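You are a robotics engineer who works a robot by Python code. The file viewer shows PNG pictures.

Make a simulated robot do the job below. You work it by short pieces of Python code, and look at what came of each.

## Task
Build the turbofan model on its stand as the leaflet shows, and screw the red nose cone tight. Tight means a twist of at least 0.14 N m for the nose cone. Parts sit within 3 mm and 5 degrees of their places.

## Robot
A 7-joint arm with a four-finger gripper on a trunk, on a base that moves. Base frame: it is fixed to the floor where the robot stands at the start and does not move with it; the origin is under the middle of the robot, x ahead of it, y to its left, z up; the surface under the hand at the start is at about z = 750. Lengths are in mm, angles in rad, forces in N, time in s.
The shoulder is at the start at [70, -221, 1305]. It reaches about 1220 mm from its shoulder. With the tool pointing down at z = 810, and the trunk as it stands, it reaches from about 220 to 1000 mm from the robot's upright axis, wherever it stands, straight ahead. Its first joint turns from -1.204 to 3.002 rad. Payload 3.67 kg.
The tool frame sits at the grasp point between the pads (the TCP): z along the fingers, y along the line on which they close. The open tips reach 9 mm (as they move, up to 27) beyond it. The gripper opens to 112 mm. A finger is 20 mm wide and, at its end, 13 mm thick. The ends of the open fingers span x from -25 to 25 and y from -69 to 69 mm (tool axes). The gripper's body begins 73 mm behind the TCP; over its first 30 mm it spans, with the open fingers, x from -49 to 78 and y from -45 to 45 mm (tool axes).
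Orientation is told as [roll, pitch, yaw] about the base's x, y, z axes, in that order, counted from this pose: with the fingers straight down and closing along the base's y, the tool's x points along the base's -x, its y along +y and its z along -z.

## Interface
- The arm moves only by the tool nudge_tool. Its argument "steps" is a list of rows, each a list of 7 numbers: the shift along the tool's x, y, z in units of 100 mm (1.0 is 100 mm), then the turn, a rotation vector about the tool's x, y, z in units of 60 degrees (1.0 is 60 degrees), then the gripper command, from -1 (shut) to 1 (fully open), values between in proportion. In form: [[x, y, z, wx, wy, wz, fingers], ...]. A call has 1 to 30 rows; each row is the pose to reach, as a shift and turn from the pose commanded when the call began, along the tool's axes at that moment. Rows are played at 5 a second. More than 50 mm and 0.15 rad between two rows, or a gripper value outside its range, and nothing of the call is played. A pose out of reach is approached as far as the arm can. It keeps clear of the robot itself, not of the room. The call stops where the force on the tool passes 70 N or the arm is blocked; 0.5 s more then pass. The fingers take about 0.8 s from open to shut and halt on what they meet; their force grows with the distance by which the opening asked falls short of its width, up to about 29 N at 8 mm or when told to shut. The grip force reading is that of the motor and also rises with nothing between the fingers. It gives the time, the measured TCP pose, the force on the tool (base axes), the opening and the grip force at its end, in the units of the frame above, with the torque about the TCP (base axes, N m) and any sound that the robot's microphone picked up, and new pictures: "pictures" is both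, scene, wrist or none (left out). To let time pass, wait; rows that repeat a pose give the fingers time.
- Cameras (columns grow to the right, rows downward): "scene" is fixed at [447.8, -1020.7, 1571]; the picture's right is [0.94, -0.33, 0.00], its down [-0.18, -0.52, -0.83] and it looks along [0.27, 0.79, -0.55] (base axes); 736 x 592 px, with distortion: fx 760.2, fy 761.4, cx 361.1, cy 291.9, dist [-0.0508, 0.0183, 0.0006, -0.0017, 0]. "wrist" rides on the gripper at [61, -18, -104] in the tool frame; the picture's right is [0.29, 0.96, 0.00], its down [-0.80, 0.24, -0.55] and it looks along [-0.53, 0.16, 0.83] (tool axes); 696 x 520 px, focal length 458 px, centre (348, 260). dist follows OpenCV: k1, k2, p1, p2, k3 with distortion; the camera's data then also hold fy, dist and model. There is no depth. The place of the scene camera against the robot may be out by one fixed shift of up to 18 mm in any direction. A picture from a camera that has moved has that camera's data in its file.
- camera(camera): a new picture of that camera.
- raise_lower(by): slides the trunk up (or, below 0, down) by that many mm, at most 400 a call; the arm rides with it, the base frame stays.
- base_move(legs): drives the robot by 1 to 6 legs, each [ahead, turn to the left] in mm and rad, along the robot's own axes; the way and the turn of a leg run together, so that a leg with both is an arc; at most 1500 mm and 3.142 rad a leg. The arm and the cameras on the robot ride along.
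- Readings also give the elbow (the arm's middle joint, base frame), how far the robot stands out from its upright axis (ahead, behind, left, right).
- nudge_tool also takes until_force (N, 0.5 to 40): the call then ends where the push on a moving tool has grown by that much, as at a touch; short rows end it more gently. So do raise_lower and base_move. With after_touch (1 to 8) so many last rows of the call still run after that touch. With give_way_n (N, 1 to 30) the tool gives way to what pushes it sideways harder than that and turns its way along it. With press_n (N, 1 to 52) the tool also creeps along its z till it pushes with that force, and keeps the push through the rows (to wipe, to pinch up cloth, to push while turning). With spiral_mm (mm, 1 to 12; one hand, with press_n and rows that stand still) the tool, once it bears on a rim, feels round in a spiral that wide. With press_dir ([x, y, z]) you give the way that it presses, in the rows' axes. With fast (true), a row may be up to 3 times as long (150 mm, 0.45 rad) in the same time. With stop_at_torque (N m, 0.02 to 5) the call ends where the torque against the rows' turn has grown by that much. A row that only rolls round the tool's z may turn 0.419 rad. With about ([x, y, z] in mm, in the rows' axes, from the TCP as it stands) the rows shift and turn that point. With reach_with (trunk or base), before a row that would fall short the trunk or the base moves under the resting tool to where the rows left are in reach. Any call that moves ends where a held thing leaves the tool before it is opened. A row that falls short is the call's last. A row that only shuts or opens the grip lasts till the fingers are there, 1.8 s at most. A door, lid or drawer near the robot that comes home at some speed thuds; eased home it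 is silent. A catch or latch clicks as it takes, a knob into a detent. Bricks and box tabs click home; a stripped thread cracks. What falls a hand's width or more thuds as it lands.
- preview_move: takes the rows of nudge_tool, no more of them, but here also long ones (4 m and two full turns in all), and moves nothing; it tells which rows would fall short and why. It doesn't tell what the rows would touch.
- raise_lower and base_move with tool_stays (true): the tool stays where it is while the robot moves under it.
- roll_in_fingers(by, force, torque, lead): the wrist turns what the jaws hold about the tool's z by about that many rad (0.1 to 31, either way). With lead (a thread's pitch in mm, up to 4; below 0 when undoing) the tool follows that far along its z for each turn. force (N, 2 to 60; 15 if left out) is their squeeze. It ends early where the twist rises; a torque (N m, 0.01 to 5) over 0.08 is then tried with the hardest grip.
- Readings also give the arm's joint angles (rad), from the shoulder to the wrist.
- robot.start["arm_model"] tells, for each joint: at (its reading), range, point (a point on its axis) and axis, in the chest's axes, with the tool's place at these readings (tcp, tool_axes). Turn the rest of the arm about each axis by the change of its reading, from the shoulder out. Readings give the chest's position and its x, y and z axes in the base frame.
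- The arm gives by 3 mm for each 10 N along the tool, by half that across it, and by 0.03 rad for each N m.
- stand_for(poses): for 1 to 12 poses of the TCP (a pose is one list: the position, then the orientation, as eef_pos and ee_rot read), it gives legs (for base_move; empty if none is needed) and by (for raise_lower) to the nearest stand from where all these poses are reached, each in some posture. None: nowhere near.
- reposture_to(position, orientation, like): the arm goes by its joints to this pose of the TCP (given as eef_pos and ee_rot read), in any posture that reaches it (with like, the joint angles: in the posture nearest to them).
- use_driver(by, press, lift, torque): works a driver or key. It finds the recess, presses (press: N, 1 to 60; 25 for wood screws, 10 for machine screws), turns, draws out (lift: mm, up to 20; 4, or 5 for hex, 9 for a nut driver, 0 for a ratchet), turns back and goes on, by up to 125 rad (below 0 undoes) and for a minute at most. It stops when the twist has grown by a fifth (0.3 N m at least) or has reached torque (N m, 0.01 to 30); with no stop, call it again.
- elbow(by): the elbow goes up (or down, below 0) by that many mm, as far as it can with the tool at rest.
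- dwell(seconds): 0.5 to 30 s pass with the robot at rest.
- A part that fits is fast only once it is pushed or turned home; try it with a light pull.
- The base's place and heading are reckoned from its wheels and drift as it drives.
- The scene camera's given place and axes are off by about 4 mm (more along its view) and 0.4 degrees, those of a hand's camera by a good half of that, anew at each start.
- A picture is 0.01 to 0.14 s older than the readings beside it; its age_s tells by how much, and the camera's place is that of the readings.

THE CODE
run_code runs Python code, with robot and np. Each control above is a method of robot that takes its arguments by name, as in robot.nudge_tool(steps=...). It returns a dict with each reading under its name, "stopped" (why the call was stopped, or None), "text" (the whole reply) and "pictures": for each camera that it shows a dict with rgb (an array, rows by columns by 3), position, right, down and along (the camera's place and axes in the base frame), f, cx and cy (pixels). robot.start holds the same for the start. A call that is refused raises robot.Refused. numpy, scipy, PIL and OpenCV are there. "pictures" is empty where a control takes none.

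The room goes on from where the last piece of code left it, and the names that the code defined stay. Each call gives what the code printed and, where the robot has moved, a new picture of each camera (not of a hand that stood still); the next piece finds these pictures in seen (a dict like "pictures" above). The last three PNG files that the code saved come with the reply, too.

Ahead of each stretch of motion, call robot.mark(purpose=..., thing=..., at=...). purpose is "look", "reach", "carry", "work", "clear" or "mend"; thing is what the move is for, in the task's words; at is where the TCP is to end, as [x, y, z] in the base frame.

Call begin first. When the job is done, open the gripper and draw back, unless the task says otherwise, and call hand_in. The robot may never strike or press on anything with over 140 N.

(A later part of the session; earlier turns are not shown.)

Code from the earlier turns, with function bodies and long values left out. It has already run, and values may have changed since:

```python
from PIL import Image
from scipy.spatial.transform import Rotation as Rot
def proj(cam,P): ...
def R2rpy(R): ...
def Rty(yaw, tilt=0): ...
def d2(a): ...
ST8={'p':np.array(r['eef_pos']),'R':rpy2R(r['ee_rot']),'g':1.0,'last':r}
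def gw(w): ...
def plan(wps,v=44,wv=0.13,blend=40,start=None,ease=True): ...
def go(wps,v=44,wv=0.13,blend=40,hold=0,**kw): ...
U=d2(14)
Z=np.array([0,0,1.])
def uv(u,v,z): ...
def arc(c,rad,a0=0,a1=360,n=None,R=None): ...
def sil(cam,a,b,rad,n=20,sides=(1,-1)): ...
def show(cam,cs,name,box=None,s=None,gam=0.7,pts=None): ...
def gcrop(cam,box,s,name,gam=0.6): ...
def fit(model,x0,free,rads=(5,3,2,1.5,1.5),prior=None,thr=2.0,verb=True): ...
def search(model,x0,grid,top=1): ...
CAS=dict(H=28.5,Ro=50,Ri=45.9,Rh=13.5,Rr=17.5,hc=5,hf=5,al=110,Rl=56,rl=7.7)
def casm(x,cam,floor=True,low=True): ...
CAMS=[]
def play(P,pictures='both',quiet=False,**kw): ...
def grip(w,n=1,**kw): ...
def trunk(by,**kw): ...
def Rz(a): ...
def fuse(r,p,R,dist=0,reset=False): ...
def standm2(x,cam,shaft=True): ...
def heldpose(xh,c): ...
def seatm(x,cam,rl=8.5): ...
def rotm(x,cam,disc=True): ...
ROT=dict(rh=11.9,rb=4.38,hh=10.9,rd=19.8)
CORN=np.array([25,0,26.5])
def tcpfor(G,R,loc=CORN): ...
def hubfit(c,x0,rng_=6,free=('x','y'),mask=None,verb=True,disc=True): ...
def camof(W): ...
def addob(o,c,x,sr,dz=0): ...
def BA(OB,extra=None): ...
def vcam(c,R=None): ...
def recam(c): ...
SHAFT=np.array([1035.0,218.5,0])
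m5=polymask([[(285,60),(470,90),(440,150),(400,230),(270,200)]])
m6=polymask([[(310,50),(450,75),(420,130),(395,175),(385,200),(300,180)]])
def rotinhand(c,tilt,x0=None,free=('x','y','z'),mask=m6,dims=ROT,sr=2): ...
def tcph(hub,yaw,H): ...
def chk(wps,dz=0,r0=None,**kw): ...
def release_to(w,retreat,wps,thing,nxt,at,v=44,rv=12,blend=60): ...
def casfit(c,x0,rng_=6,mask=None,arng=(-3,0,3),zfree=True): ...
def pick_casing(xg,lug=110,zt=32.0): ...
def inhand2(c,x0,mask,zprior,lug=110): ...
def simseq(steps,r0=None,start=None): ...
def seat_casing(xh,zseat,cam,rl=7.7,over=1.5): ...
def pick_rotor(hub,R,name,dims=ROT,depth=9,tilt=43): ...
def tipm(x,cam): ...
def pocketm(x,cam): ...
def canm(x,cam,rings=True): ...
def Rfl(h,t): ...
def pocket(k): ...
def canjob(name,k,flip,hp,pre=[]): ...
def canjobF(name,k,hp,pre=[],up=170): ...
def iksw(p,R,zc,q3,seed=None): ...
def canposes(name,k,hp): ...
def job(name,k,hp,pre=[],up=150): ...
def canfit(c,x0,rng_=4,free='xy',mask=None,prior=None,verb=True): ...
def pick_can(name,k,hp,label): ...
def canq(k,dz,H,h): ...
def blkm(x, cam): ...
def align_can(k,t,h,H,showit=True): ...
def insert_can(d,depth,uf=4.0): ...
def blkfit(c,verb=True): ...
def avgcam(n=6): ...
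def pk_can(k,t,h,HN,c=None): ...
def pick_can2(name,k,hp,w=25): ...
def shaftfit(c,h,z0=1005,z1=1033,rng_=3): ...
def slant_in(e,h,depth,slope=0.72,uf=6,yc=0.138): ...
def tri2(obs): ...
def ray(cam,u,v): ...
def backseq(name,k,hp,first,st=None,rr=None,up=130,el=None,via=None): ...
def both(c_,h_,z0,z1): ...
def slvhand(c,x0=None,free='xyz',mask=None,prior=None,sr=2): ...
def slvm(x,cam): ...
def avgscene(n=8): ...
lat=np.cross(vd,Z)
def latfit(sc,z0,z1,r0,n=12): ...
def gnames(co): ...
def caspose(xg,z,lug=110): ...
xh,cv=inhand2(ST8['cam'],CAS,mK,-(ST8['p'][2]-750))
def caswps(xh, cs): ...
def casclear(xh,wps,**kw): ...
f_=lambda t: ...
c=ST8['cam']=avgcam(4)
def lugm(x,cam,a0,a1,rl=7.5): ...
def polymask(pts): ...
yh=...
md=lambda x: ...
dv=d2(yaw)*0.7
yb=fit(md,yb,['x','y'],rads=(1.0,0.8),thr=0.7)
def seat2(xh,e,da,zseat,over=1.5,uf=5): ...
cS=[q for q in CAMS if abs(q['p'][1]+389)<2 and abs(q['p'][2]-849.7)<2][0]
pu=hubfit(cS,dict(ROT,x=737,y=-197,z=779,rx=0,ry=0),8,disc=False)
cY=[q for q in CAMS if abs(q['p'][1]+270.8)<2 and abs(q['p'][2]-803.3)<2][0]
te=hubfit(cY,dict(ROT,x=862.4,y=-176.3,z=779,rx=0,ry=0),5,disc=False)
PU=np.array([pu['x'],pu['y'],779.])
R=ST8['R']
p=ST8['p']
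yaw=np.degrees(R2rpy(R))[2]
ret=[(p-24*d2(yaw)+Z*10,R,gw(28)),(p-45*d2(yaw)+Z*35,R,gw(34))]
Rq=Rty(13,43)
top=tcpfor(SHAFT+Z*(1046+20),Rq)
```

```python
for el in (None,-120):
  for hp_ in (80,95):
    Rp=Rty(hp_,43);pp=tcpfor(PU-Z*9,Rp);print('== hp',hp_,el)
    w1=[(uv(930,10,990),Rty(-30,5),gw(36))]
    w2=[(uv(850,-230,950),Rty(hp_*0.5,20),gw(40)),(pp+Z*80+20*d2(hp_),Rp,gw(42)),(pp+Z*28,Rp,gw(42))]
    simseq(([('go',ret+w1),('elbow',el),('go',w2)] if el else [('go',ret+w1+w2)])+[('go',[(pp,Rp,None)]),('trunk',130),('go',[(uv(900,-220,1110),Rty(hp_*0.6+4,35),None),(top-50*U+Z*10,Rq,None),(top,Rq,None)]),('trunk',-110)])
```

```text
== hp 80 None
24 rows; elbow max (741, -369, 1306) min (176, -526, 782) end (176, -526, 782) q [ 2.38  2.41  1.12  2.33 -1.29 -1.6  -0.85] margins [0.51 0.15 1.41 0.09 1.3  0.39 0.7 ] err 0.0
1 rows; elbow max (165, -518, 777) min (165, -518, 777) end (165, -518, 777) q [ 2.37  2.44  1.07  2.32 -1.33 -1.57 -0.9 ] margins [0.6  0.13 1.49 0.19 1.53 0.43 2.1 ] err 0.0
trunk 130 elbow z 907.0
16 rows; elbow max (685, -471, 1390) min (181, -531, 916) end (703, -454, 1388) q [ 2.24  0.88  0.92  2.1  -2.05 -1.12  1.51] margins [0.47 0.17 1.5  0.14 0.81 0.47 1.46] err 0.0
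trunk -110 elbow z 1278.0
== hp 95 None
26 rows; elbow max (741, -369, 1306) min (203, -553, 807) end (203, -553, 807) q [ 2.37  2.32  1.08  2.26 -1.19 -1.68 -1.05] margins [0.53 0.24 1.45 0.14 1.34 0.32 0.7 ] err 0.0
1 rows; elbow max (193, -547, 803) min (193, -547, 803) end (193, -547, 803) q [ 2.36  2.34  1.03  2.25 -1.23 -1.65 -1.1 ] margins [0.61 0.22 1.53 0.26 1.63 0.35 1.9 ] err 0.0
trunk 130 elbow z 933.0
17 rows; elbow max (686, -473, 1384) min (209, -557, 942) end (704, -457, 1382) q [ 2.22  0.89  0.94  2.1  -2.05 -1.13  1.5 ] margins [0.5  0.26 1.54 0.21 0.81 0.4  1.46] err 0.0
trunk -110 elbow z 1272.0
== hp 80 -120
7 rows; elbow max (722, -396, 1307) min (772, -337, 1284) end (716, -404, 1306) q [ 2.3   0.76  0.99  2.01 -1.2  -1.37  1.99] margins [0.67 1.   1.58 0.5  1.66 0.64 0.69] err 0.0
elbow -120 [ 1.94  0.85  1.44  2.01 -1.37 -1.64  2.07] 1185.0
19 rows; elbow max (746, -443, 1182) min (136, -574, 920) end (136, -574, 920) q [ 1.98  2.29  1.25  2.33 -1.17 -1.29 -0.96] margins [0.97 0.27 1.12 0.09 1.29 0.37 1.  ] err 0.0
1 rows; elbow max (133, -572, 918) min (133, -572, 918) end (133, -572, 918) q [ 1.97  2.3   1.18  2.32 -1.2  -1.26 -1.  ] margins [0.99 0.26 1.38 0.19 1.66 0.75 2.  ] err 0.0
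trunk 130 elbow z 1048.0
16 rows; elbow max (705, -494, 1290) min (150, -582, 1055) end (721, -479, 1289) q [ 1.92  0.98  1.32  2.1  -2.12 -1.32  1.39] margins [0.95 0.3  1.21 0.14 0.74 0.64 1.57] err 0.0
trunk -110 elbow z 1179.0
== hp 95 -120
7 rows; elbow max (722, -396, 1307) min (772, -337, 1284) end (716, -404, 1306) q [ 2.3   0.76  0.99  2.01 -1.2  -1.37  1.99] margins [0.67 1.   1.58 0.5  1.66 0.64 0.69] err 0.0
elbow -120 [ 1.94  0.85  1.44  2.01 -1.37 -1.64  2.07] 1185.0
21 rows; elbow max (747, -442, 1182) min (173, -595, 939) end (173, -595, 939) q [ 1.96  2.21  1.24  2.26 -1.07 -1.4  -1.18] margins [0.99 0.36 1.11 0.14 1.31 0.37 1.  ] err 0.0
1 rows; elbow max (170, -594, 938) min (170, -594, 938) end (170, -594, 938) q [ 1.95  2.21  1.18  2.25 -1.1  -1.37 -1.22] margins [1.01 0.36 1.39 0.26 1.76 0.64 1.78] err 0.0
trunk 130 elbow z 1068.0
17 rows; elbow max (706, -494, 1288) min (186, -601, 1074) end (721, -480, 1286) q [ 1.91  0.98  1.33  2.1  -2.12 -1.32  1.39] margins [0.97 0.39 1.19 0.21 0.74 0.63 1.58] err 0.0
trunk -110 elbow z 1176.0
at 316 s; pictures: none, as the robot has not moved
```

```python
hp=88;Rp=Rty(hp,43);pp=tcpfor(PU-Z*9,Rp)
wps=[(uv(930,10,990),Rty(-25,5),gw(36)),(uv(850,-230,950),Rty(44,20),gw(40)),(pp+Z*80+20*d2(hp),Rp,gw(42)),(pp+Z*28,Rp,gw(42))]
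r=release_to(26,ret,wps,"silver casing","purple rotor",pp,rv=12,blend=70)
c=ST8['cam']=avgcam(2)
pu=hubfit(c,dict(ROT,x=PU[0],y=PU[1],z=779,rx=0,ry=0),4.5,disc=False,mask=m5);show(c,rotm(pu,c,False),'a.png',s=6,gam=0.7)
sc=avgscene(4);cs=casm(dict(CAS,x=1035.7,y=219.4,z=900,a=13),sc,floor=False,low=False)
show(sc,cs,'b.png',box=(390,130,480,240),s=8,gam=0.8)
```

```text
t 316.1 p [993.94 283.5  932.58] rpy [ -0.12   0.03 -56.48] inn [-1.32  0.15  0.03] [-0.01  0.11 -0.02] F [0.5, 0.5, -0.4] T [0.04, -0.01, -0.01] w 25.6 ff 0.1 elb [832.6, -148.7, 1279.4] q [2.154, 0.646, 0.948, 1.738, -1.143, -1.279, 2.271] sh 1057.3
   > mean force: [0.33, -0.14, 0.72]
t 322.2 p [ 737.03 -194.82  833.37] rpy [  0.   -43.    87.98] inn [ 0.45 -0.97 -1.43] [ 0.    0.01 -0.06] F [0.5, -0.8, 0.6] T [0.0, -0.02, -0.02] w 41.4 ff 0.1 elb [311.9, -482.5, 805.2] q [2.344, 2.354, 1.107, 2.293, -1.227, -1.618, -0.972] sh 1057.3
search [(59, [np.float64(-1.5), np.float64(-2.2)]), (52, [np.float64(-2.2), np.float64(-1.5)]), (50, [np.float64(-2.2), np.float64(-2.2)])]
{'x': (734.89, 0.08), 'y': (-196.42, 0.08)} n 19 / 60 med 0.13
at 322 s; pictures: scene, wrist, a.png, b.png
```

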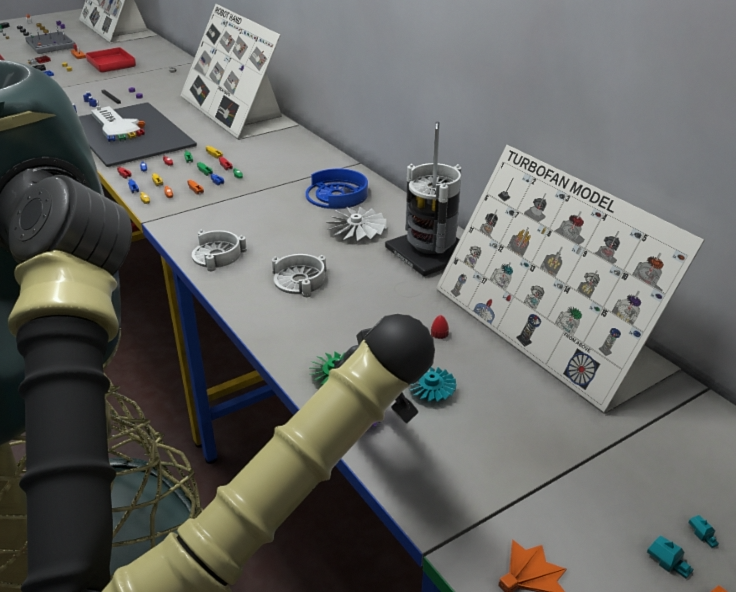

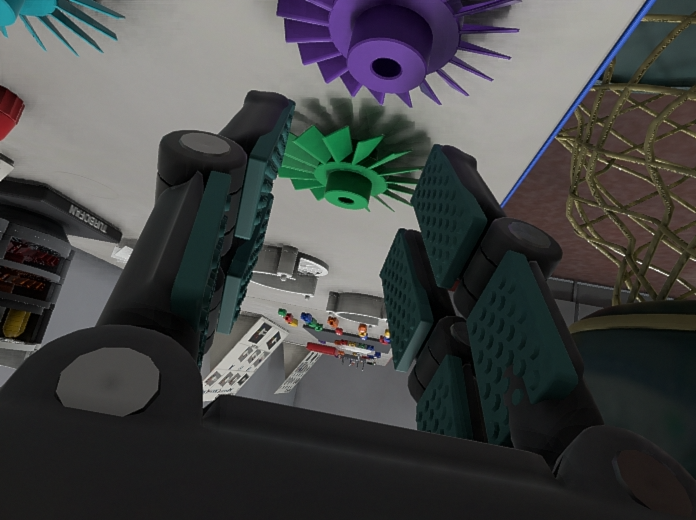

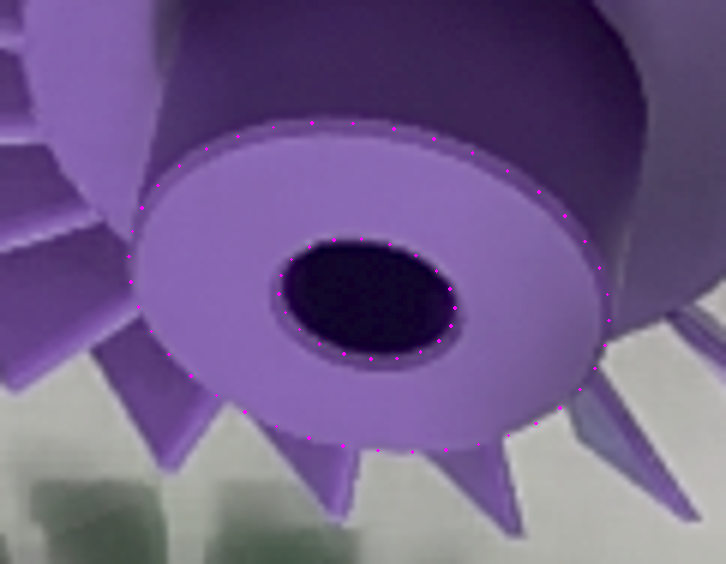

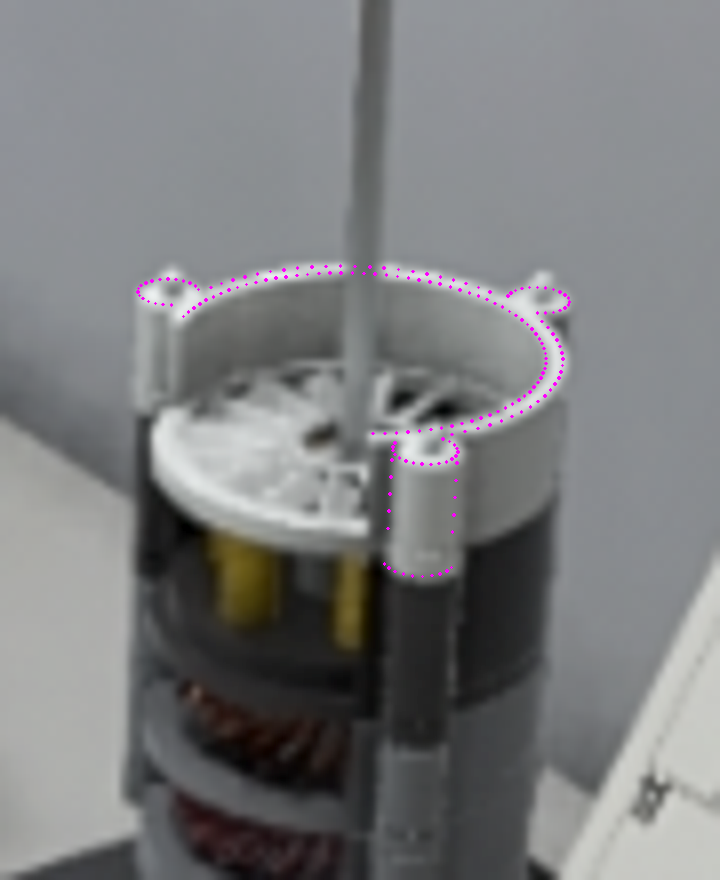

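```python
def hubm(x,cam):
    Rp=Rot.from_rotvec(np.radians([x.get('rx',0),x.get('ry',0),0])).as_matrix();ch=0.5
    c=np.array([x['x'],x['y'],x['z']]);w=Rp.T@(cam['position']-c);aw=np.degrees(np.arctan2(w[1],w[0]))
    cs=sil({'position':w},-Z*9.5,-Z*1.5,x['r'],8)+[arc(-Z*x['hh'],x['r'],aw-70,aw+70,20),arc(Z*0,x['r']-ch,aw-60,aw+60,20),arc(Z*0,x['r']-ch,aw+120,aw+240,20),arc(Z*0,x['rb']+ch,aw-60,aw+60,10),arc(-Z*ch,x['rb'],aw+120,aw+240,10)]
    return [(P@Rp.T+c,T@Rp.T) for P,T in cs]
HUB=dict(r=12.0,rb=4.4,hh=11.0)
def hubhand(c,tilt,x0,free='xyz',mask=None,sr=2,prior=None,box=(280,60,470,220)):
    cv=vcam(c,Rty(0,tilt));mod=lambda x:[(cv,hubm(x,cv))+(() if mask is None else (mask,))]
    x=search(mod,x0,{'x':np.arange(-sr,sr+.1,.5),'y':np.arange(-sr,sr+.1,.5),'z':[-1,-.5,0,.5,1]}) if sr else x0
    x=fit(mod,x,list(free),rads=(1.5,1.2,1.0),thr=1,prior=prior);show(cv,hubm(x,cv),'a.png',box=box,s=5,gam=0.7);return x
mod=lambda x:[(c,hubm(x,c))]
y=fit(mod,dict(HUB,x=pu['x'],y=pu['y'],z=779),['x','y','z','hh'],rads=(2,1.5,1.2),thr=1)
PU=np.array([pu['x'],pu['y']-0.5,779.6]);pG=tcpfor(PU-Z*9,Rp)
r=go([(pG+Z*15,Rp,gw(40)),(pG,Rp,gw(37))],v=5,blend=5,until_force=3)
want=Rty(0,43)@CORN+Z*9;ST8['cam']=avgcam(3)
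x=hubhand(ST8['cam'],43,dict(HUB,x=want[0],y=0,z=want[2]));e=np.array([x['x'],x['y'],x['z']])-want;print('hub error',e,'top z',ST8['p'][2]+x['z'])
if not r['stopped'] and abs(e[0])<2.2 and abs(e[1])<2.5 and abs(e[2])<1.5:
    r=grip(None);ST8['cam']=avgcam(3);x=hubhand(ST8['cam'],43,dict(x,y=0.2),mask=m6,sr=1.5)
```

```text
{'x': (734.88, 0.04), 'y': (-196.82, 0.26), 'z': (779.63, 0.21), 'hh': (11.45, 0.07)} n 93 / 96 med 0.19
t 324.2 p [ 734.58 -196.76  806.97] rpy [  0.05 -43.08  87.98] inn [-0.7  -0.1  -0.14] [0.31 0.13 0.07] F [-1.0, -0.3, 0.1] T [-0.01, -0.02, 0.01] w 37.2 ff 0.1 elb [294.0, -484.4, 809.5] q [2.302, 2.37, 1.075, 2.283, -1.248, -1.574, -1.026] sh 1057.0
search [(300, [np.float64(-1.5), -0.5, np.float64(0.0)]), (298, [np.float64(-2.0), -0.5, np.float64(0.5)]), (295, [np.float64(-1.0), -0.5, np.float64(0.0)])]
{'x': (-1.74, 0.28), 'y': (-0.43, 0.06), 'z': (-27.11, 0.16)} n 81 / 96 med 0.39
hub error [-1.53 -0.43  0.32] top z 779.8613638765434
t 324.9 p [ 734.5  -196.44  806.88] rpy [ -0.06 -43.09  88.09] inn [-0.25  0.93 -0.26] [ 0.02 -0.39  0.1 ] F [0.8, -0.3, -0.7] T [-0.03, 0.03, 0.0] w 24.2 ff 28.5 elb [295.1, -483.2, 809.3] q [2.302, 2.372, 1.077, 2.286, -1.253, -1.573, -1.03] sh 1057.0
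   > mean force: [-0.01, -0.15, 0.47]
search [(270, [-1.0, -0.5, 1.0]), (270, [-1.5, -0.5, 1.0]), (268, [-0.5, -0.5, 0.5])]
{'x': (-2.15, 0.24), 'y': (-0.08, 0.05), 'z': (-26.51, 0.14)} n 91 / 96 med 0.32
at 325 s; pictures: scene, wrist, a.png
```

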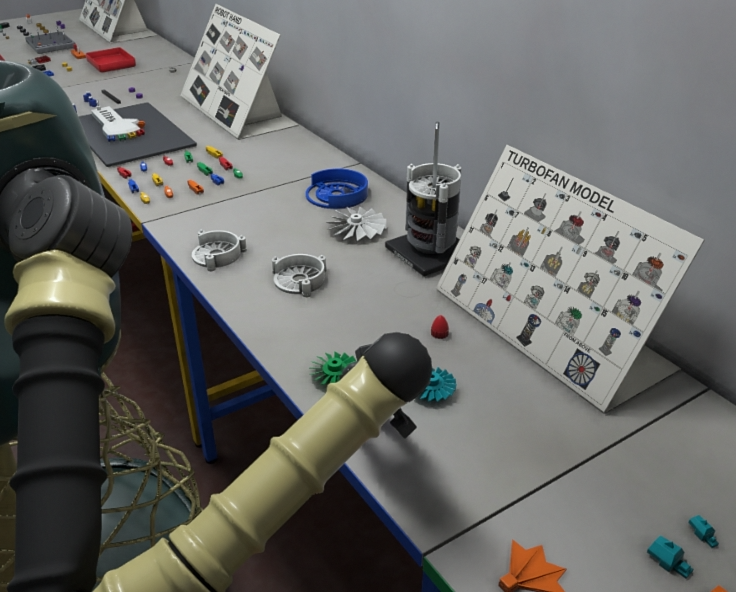

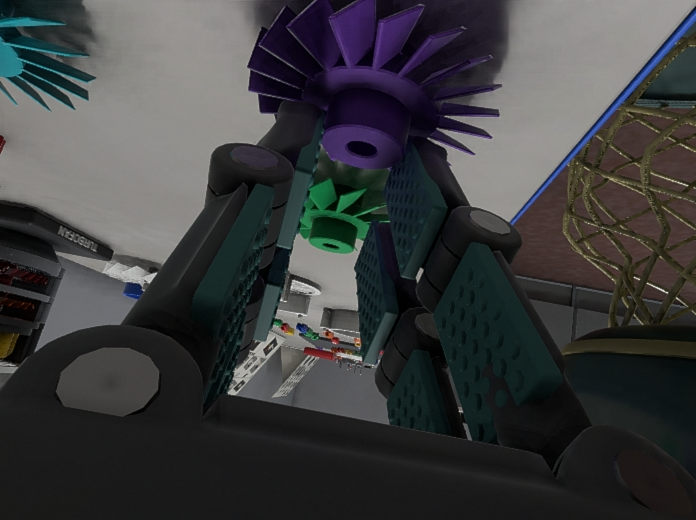

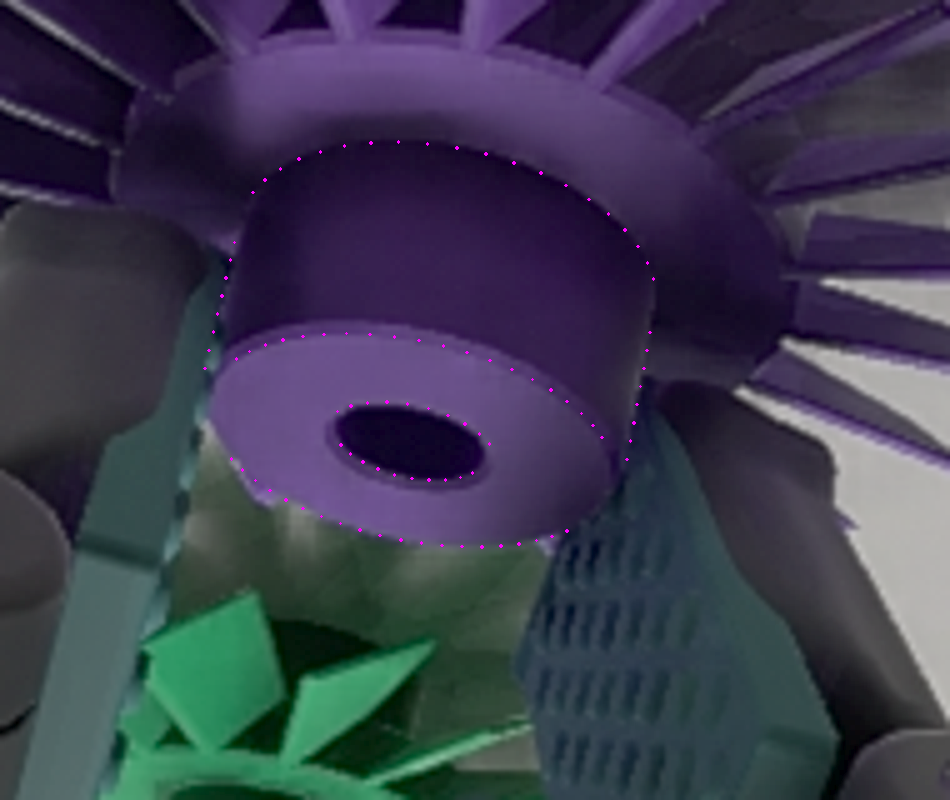

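```python
y=hubhand(ST8['cam'],43,x,['x','y','z','hh'],mask=m6,sr=0)
HR=np.array([(x['x']+y['x'])/2,(x['y']+y['y'])/2,(x['z']+y['z'])/2]);print(HR)
Rq=Rty(13,43);SH=np.array([1035.9,219.4,0])
top=tcph(SH+Z*(1047+29),13,HR);print(top)
robot.mark(purpose="carry",thing="purple rotor",at=tcph(SH+Z*929,13,HR).tolist())
trunk(130)
wps=[(uv(890,-220,1100),Rty(55,35),None),(top-65*U+Z*16,Rq,None),(top+Z*4,Rq,None)]
chk(wps,blend=60)
P=plan(wps,blend=60);P+=plan([(top-Z*4,Rq,None)],v=4,start=P[-1],ease=False)
print([(round(np.linalg.norm((a-SHAFT)[:2])),round(a[2]-56)) for a,b,g in P if np.linalg.norm((a-SHAFT)[:2])<120])
r=play(P)
ST8['cam']=avgcam(3)
y=hubhand(ST8['cam'],43,y,['x','y','z','hh'],mask=m6,sr=0)
sc=avgscene();gcrop(sc,(395,80,480,160),10,'b.png',0.7)
```

```text
{'x': (-0.97, 0.33), 'y': (0.1, 0.06), 'z': (-27.08, 0.18), 'hh': (11.42, 0.08)} n 94 / 96 med 0.25
[ -1.56   0.01 -26.8 ]
[1037.42  219.74 1102.8 ]
t 327.2 p [ 734.59 -196.98  936.62] rpy [ -0.13 -43.09  88.13] inn [ 0.26 -1.57 -0.75] [-0.   -0.25  0.  ] F [0.4, 0.6, 0.2] T [0.02, -0.01, -0.02] w 24.2 ff 28.7 elb [296.0, -481.8, 938.9] q [2.302, 2.372, 1.077, 2.285, -1.251, -1.573, -1.031] sh 1186.1
16 rows; elbow max (691, -477, 1372) min (186, -554, 947) end (708, -461, 1369) q [ 2.18  0.9   1.    2.09 -2.05 -1.17  1.48] margins [0.57 0.24 1.49 0.16 0.81 0.48 1.48] err 0.0
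[(104, 1058), (76, 1061), (45, 1059), (14, 1054), (3, 1051), (3, 1047), (3, 1043)]
t 331.2 p [1038.53  219.74 1097.48] rpy [ -0.01 -42.98  13.04] inn [ 1.56 -0.01 -1.85] [-0.07  0.08  0.17] F [-0.2, 0.4, -1.2] T [-0.01, 0.03, 0.02] w 24.2 ff 28.6 elb [795.7, -270.9, 1382.3] q [2.217, 0.883, 0.934, 2.093, -2.061, -1.122, 1.504] sh 1188.7
{'x': (-0.84, 0.35), 'y': (0.15, 0.06), 'z': (-27.34, 0.2), 'hh': (11.46, 0.08)} n 91 / 96 med 0.25
at 331 s; pictures: scene, wrist, a.png, b.png
```

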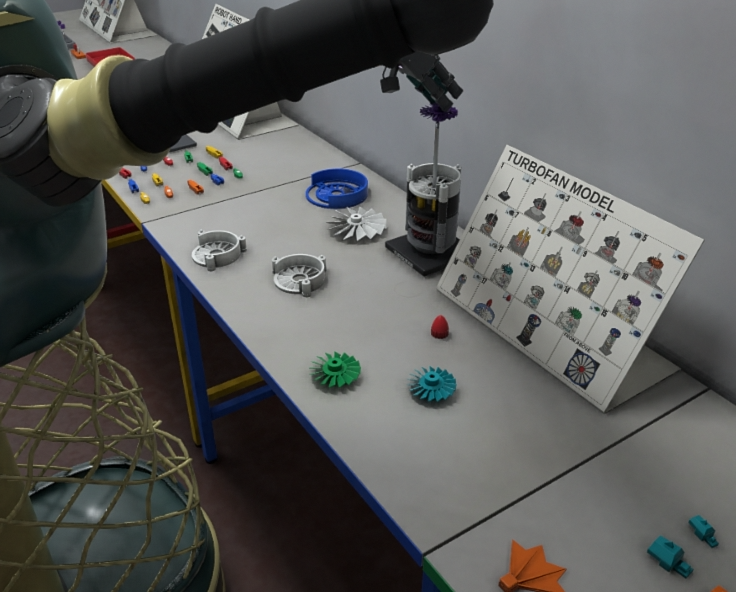

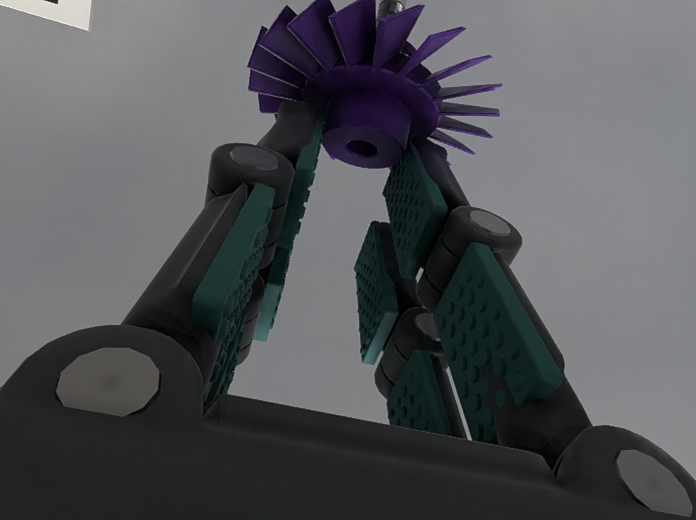

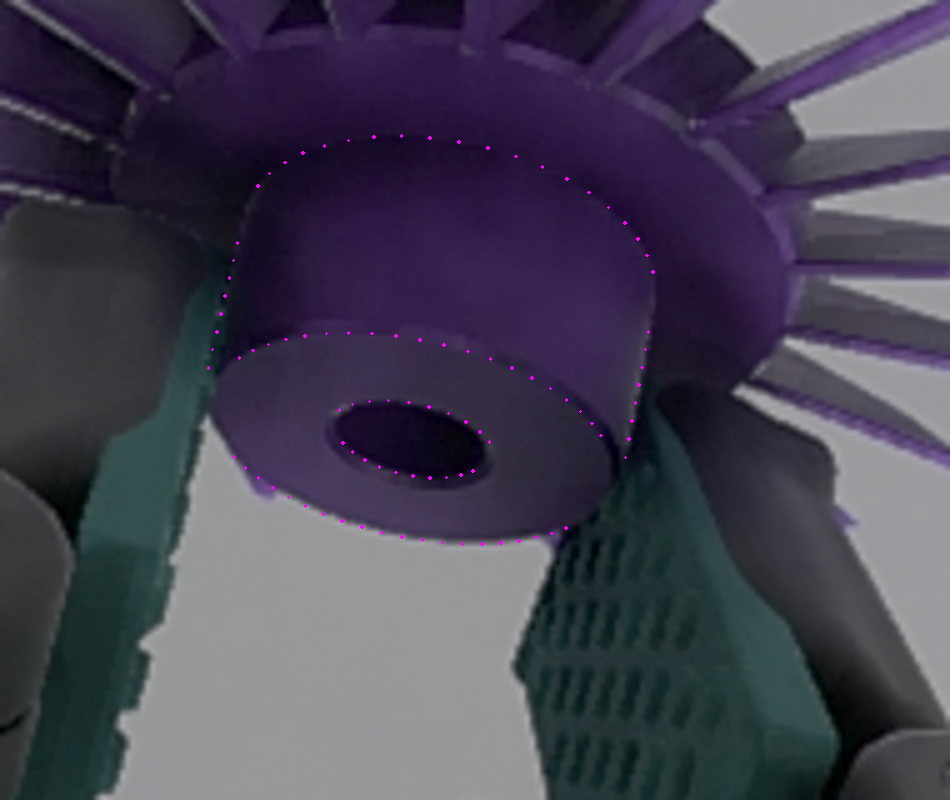

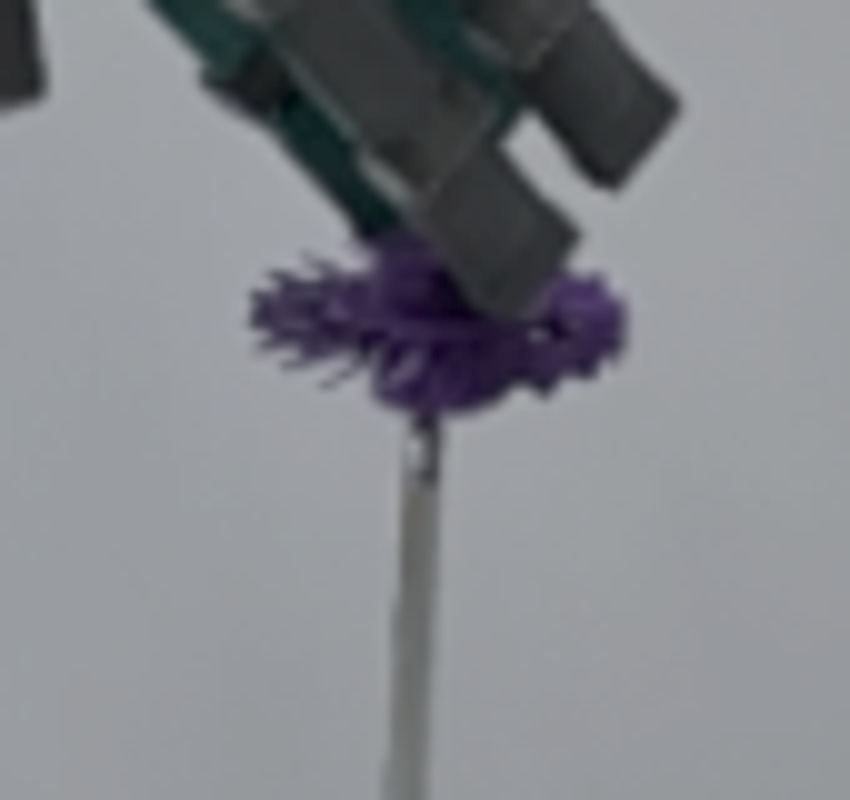

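```python
c=ST8['cam']=avgcam(6)
hubw=c['p']+c['R']@Rty(0,43).T@np.array([y['x'],y['y'],y['z']]);hb=hubw*[1,1,0]
show(c,sil(c,hb+Z*1020,hb+Z*1036,3.9,16),'a.png',box=(360,0,420,36),s=18,gam=0.6)
gcrop(c,(360,0,420,36),18,'b.png',0.6)
# scene: rotor outline
a1,c1_=latfit(sc,990,1024,4)
g=sc['rgb'].astype(float);pur=np.clip((g[...,0]+g[...,2])/2-g[...,1]-4,0,None)
Image.fromarray(np.clip(pur[100:130,412:464]*10,0,255).astype(np.uint8)).resize((1040,600),Image.NEAREST).save('c.png')
print(proj(sc,np.array([SHAFT+lat*0.05+Z*z_ for z_ in (1042,1050,1056)])),hubw)
```

```text
search [(83, [-1.0]), (83, [-0.5]), (83, [0.0])]
{'s': (0.34, 0.2), 'r': (3.69, 0.2)} n 24 / 24 med 0.15
[[437.03 118.34]
 [437.25 114.25]
 [437.41 111.17]] [1037.64  219.66 1070.14]
at 331 s; pictures: a.png, b.png, c.png
```

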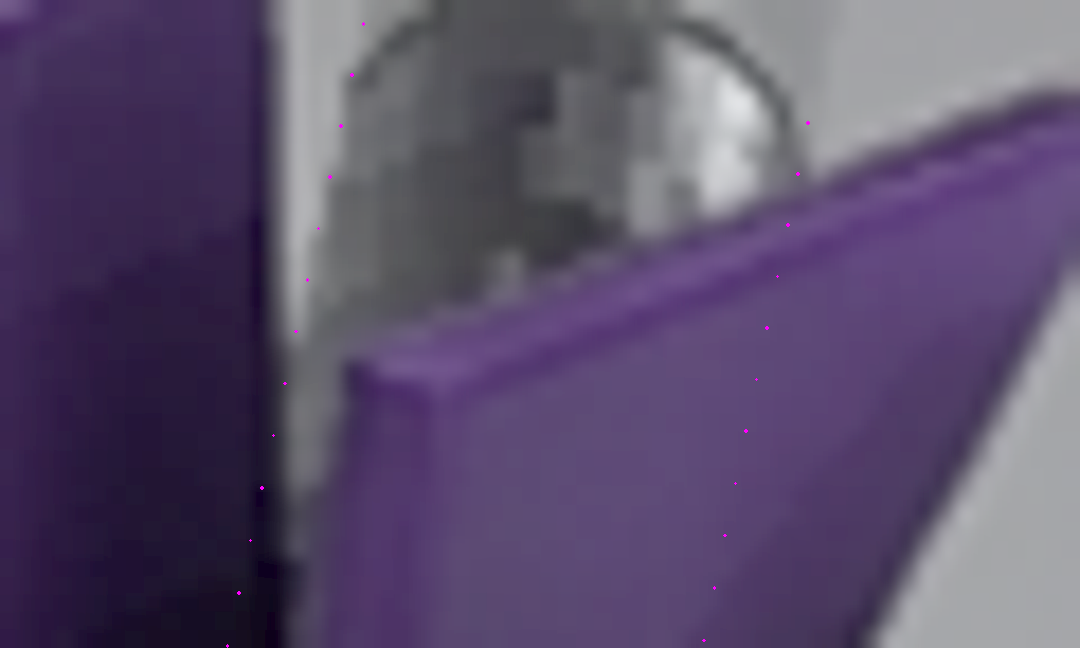

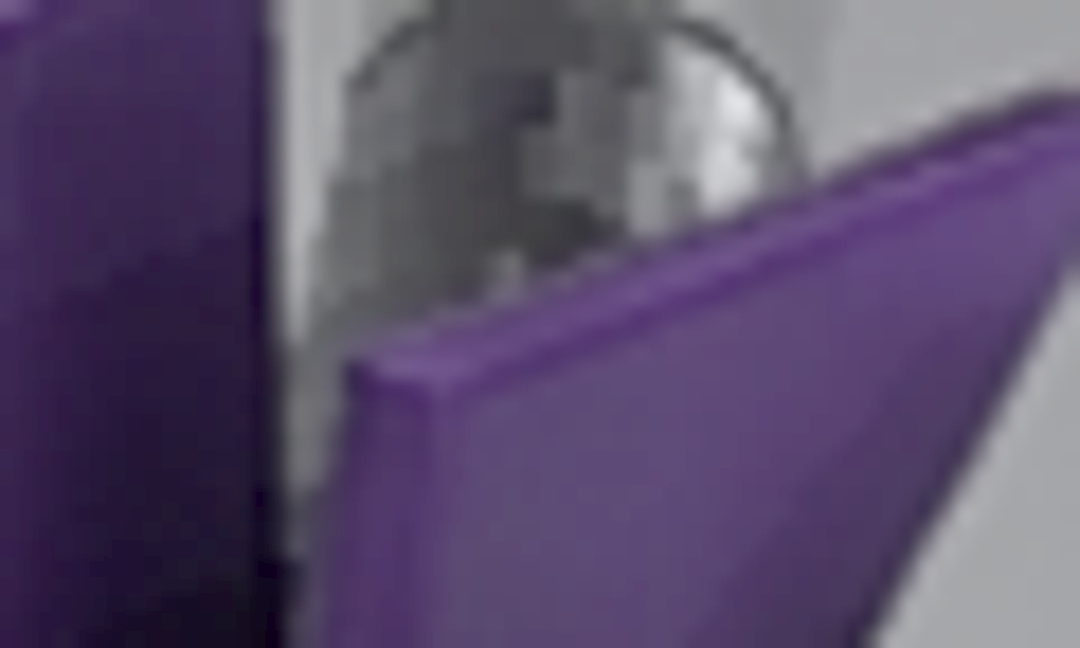

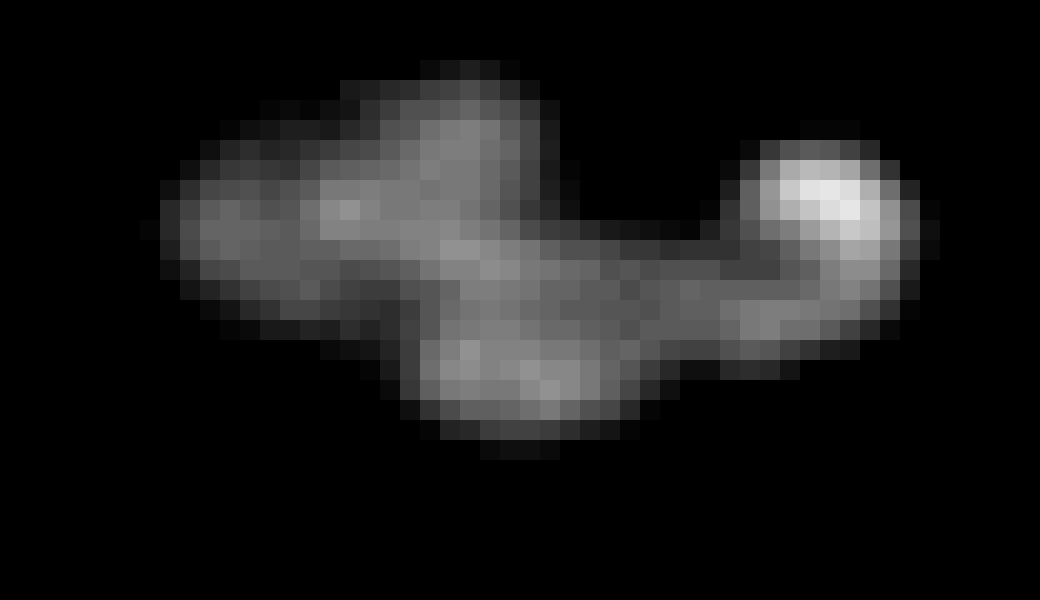

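```python
rayd=d2(21.9)
r=go([(ST8['p']-1.8*rayd-Z*2.0,Rq,None)],v=1.5)
c=ST8['cam']=avgcam(5);sc=avgscene()
hubw=c['p']+c['R']@Rty(0,43).T@np.array([y['x'],y['y'],y['z']]);hb=hubw*[1,1,0];print(hubw)
show(c,sil(c,hb+Z*1015,hb+Z*1036,3.9,20),'a.png',box=(360,0,420,36),s=18,gam=0.6)
gcrop(sc,(395,80,480,160),10,'b.png',0.7)
def extents(sc,rows,c0=412,c1=464,name='c.png'):
    g=sc['rgb'].astype(float).mean(2);sub=g[rows[0]:rows[1],c0:c1];bg=np.median(np.r_[sub[:,:3].ravel(),sub[:,-3:].ravel()])
    prof=(bg-sub).max(0);hm=np.percentile(prof,80)/2;i=np.where(prof>hm)[0];a,b=i[0],i[-1]
    L=a-(prof[a]-hm)/(prof[a]-prof[a-1]);R_=b+(prof[b]-hm)/(prof[b]-prof[b+1]);return c0+L,c0+R_
L,R_=extents(sc,(110,116));print(L,R_,(L+R_)/2,proj(sc,SHAFT+lat*0.05+Z*(hubw[2]-15)))
```

```text
t 332.0 p [1037.39  219.44 1095.51] rpy [ -0.01 -42.99  13.04] inn [1.21 0.85 0.07] [-0.07  0.03  0.16] F [0.6, 0.8, -0.1] T [-0.01, 0.01, 0.0] w 24.2 ff 28.9 elb [795.7, -270.9, 1382.3] q [2.215, 0.885, 0.932, 2.096, -2.065, -1.122, 1.51] sh 1188.7
[1036.52  219.36 1068.17]
419.28526785714286 456.773828125 438.02954799107147 [[437.33 112.63]]
at 332 s; pictures: scene, wrist, a.png, b.png
```

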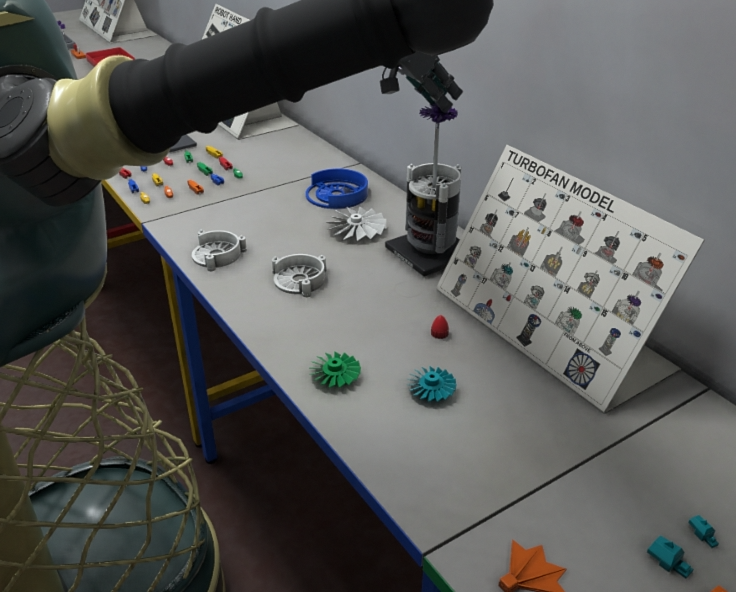

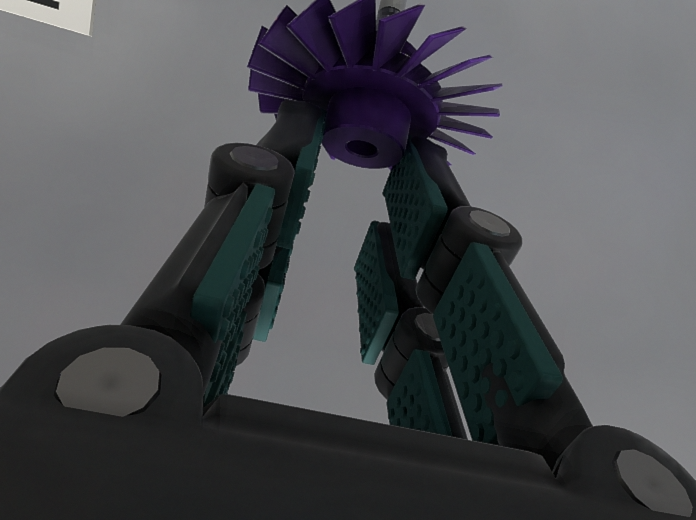

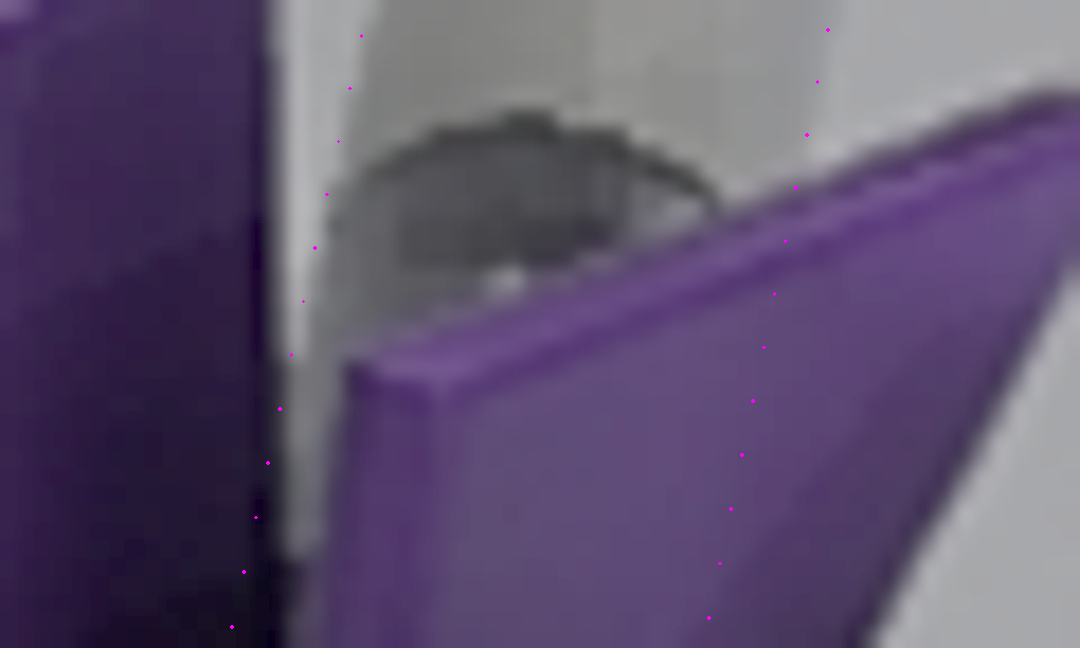

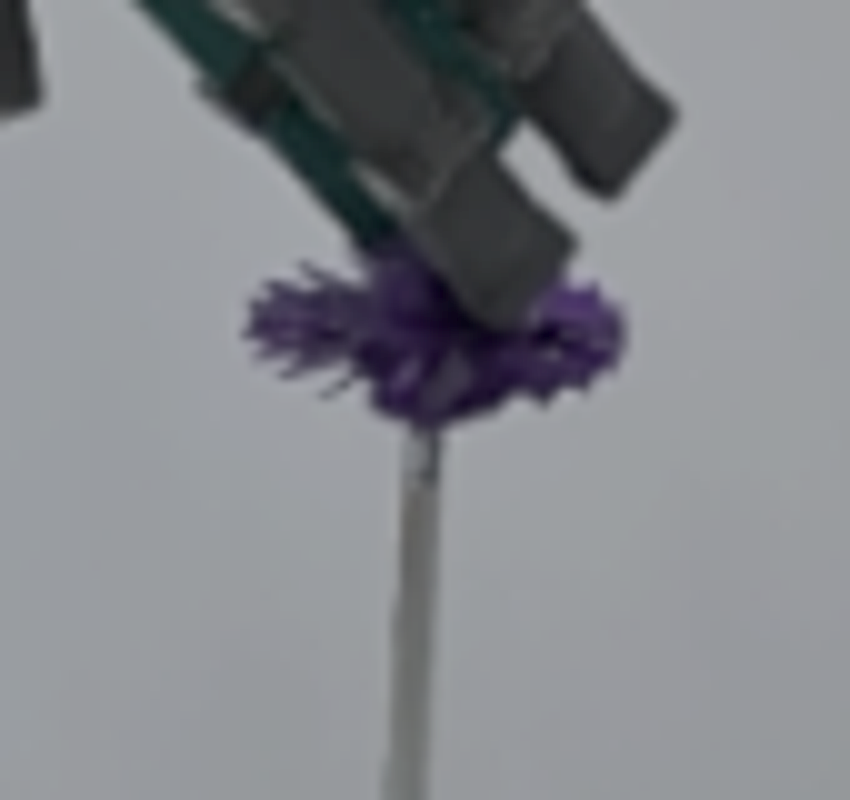

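```python
HR=np.array([y['x'],y['y'],y['z']])
def thread(dxy,zb,R,to=1003,uf=7):
    p0_=ST8['p']+dxy;g=ST8['g']
    P=plan([(p0_-Z*max(0.3,zb-1038.3),R,None)],v=1.2,ease=False);P+=[P[-1]];P+=plan([(p0_-Z*(zb-1031),R,None)],v=1.8,ease=False,start=P[-1]);P+=plan([(p0_-Z*(zb-to),R,None)],v=5,ease=False,start=P[-1])
    r=play(P,until_force=uf);print('bottom z',zb-(p0_[2]-ST8['p'][2]));return r
r=thread(-1.2*rayd+0.15*d2(103),ST8['p'][2]+HR[2]-29,Rq)
```

```text
t 335.3 p [1035.81  219.14 1059.9 ] rpy [ -0.03 -43.01  13.03] inn [-1.28  0.    1.64] [-0.11 -0.06  0.08] F [1.4, 1.2, 0.9] T [0.03, -0.04, 0.0] w 24.2 ff 28.9 elb [805.7, -268.7, 1368.9] q [2.168, 0.883, 0.916, 2.108, -2.135, -1.11, 1.559] sh 1188.0
bottom z 1003.559802739373
at 335 s; pictures: scene, wrist
```

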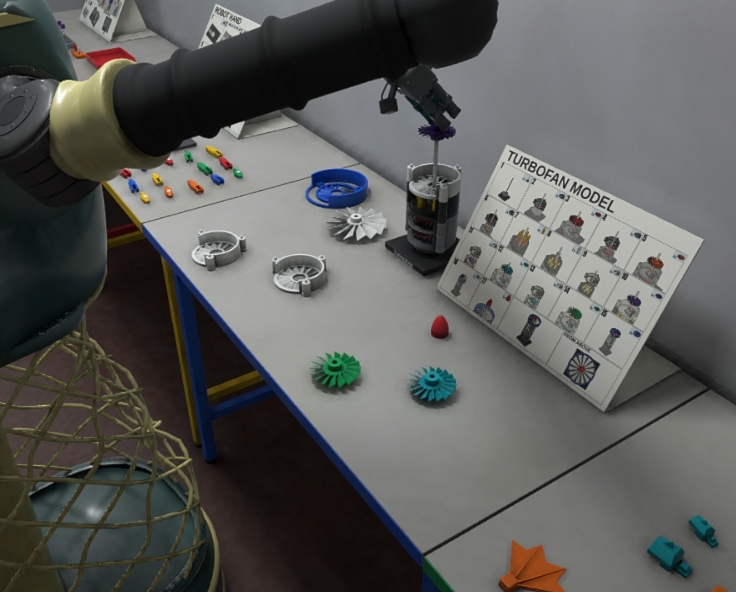

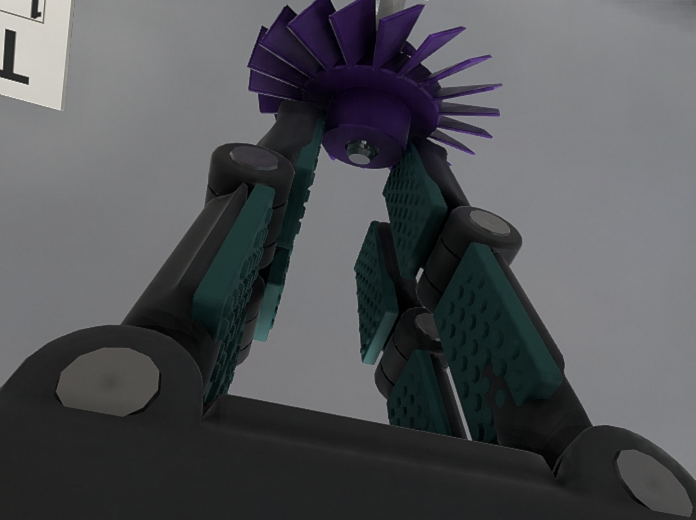

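```python
def seat_rotor(zb,zseat,dxy=np.zeros(3),uf=5):
    R=ST8['R'];p0_=ST8['p']+dxy
    P=plan([(p0_-Z*(zb-zseat-3),R,None)],v=2.5,ease=False);P+=plan([(p0_-Z*(zb-zseat+2.5),R,None)],v=1.5,ease=False,start=P[-1])
    r=play(P,until_force=uf);print('bottom z',zb-(p0_[2]-ST8['p'][2]));return r
r=trunk(-93)
if np.linalg.norm(r['ft_force'])<5:
    r=seat_rotor(ST8['p'][2]+HR[2]-29,900,np.array([0.4,0.3,0]))
    gcrop(ST8['cam'],(160,0,600,260),2.5,'b.png',0.7)
```

```text
t 336.9 p [1035.76  219.25  967.09] rpy [ -0.05 -43.02  13.05] inn [-0.17  0.37  0.58] [-0.1  -0.1   0.03] F [1.5, 0.5, 0.9] T [-0.01, -0.08, -0.01] w 24.2 ff 28.6 elb [805.1, -264.4, 1273.8] q [2.161, 0.887, 0.925, 2.107, -2.136, -1.114, 1.555] sh 1096.2
t 339.3 p [1035.49  218.47  957.26] rpy [ -0.07 -42.88  13.16] inn [-0.67 -1.08  3.43] [-0.05  0.13  0.09] F [0.3, 1.3, 1.5] T [-0.01, 0.02, 0.04] w 24.2 ff 28.2 elb [806.6, -264.3, 1269.6] q [2.149, 0.885, 0.916, 2.107, -2.154, -1.107, 1.567] sh 1096.1
   > stopped in row 8: the force on the tool changed by as much as was asked; the commanded pose now lies on the row's line, as far along as the tool got
bottom z 900.9188008720139
at 339 s; pictures: scene, wrist, b.png
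```

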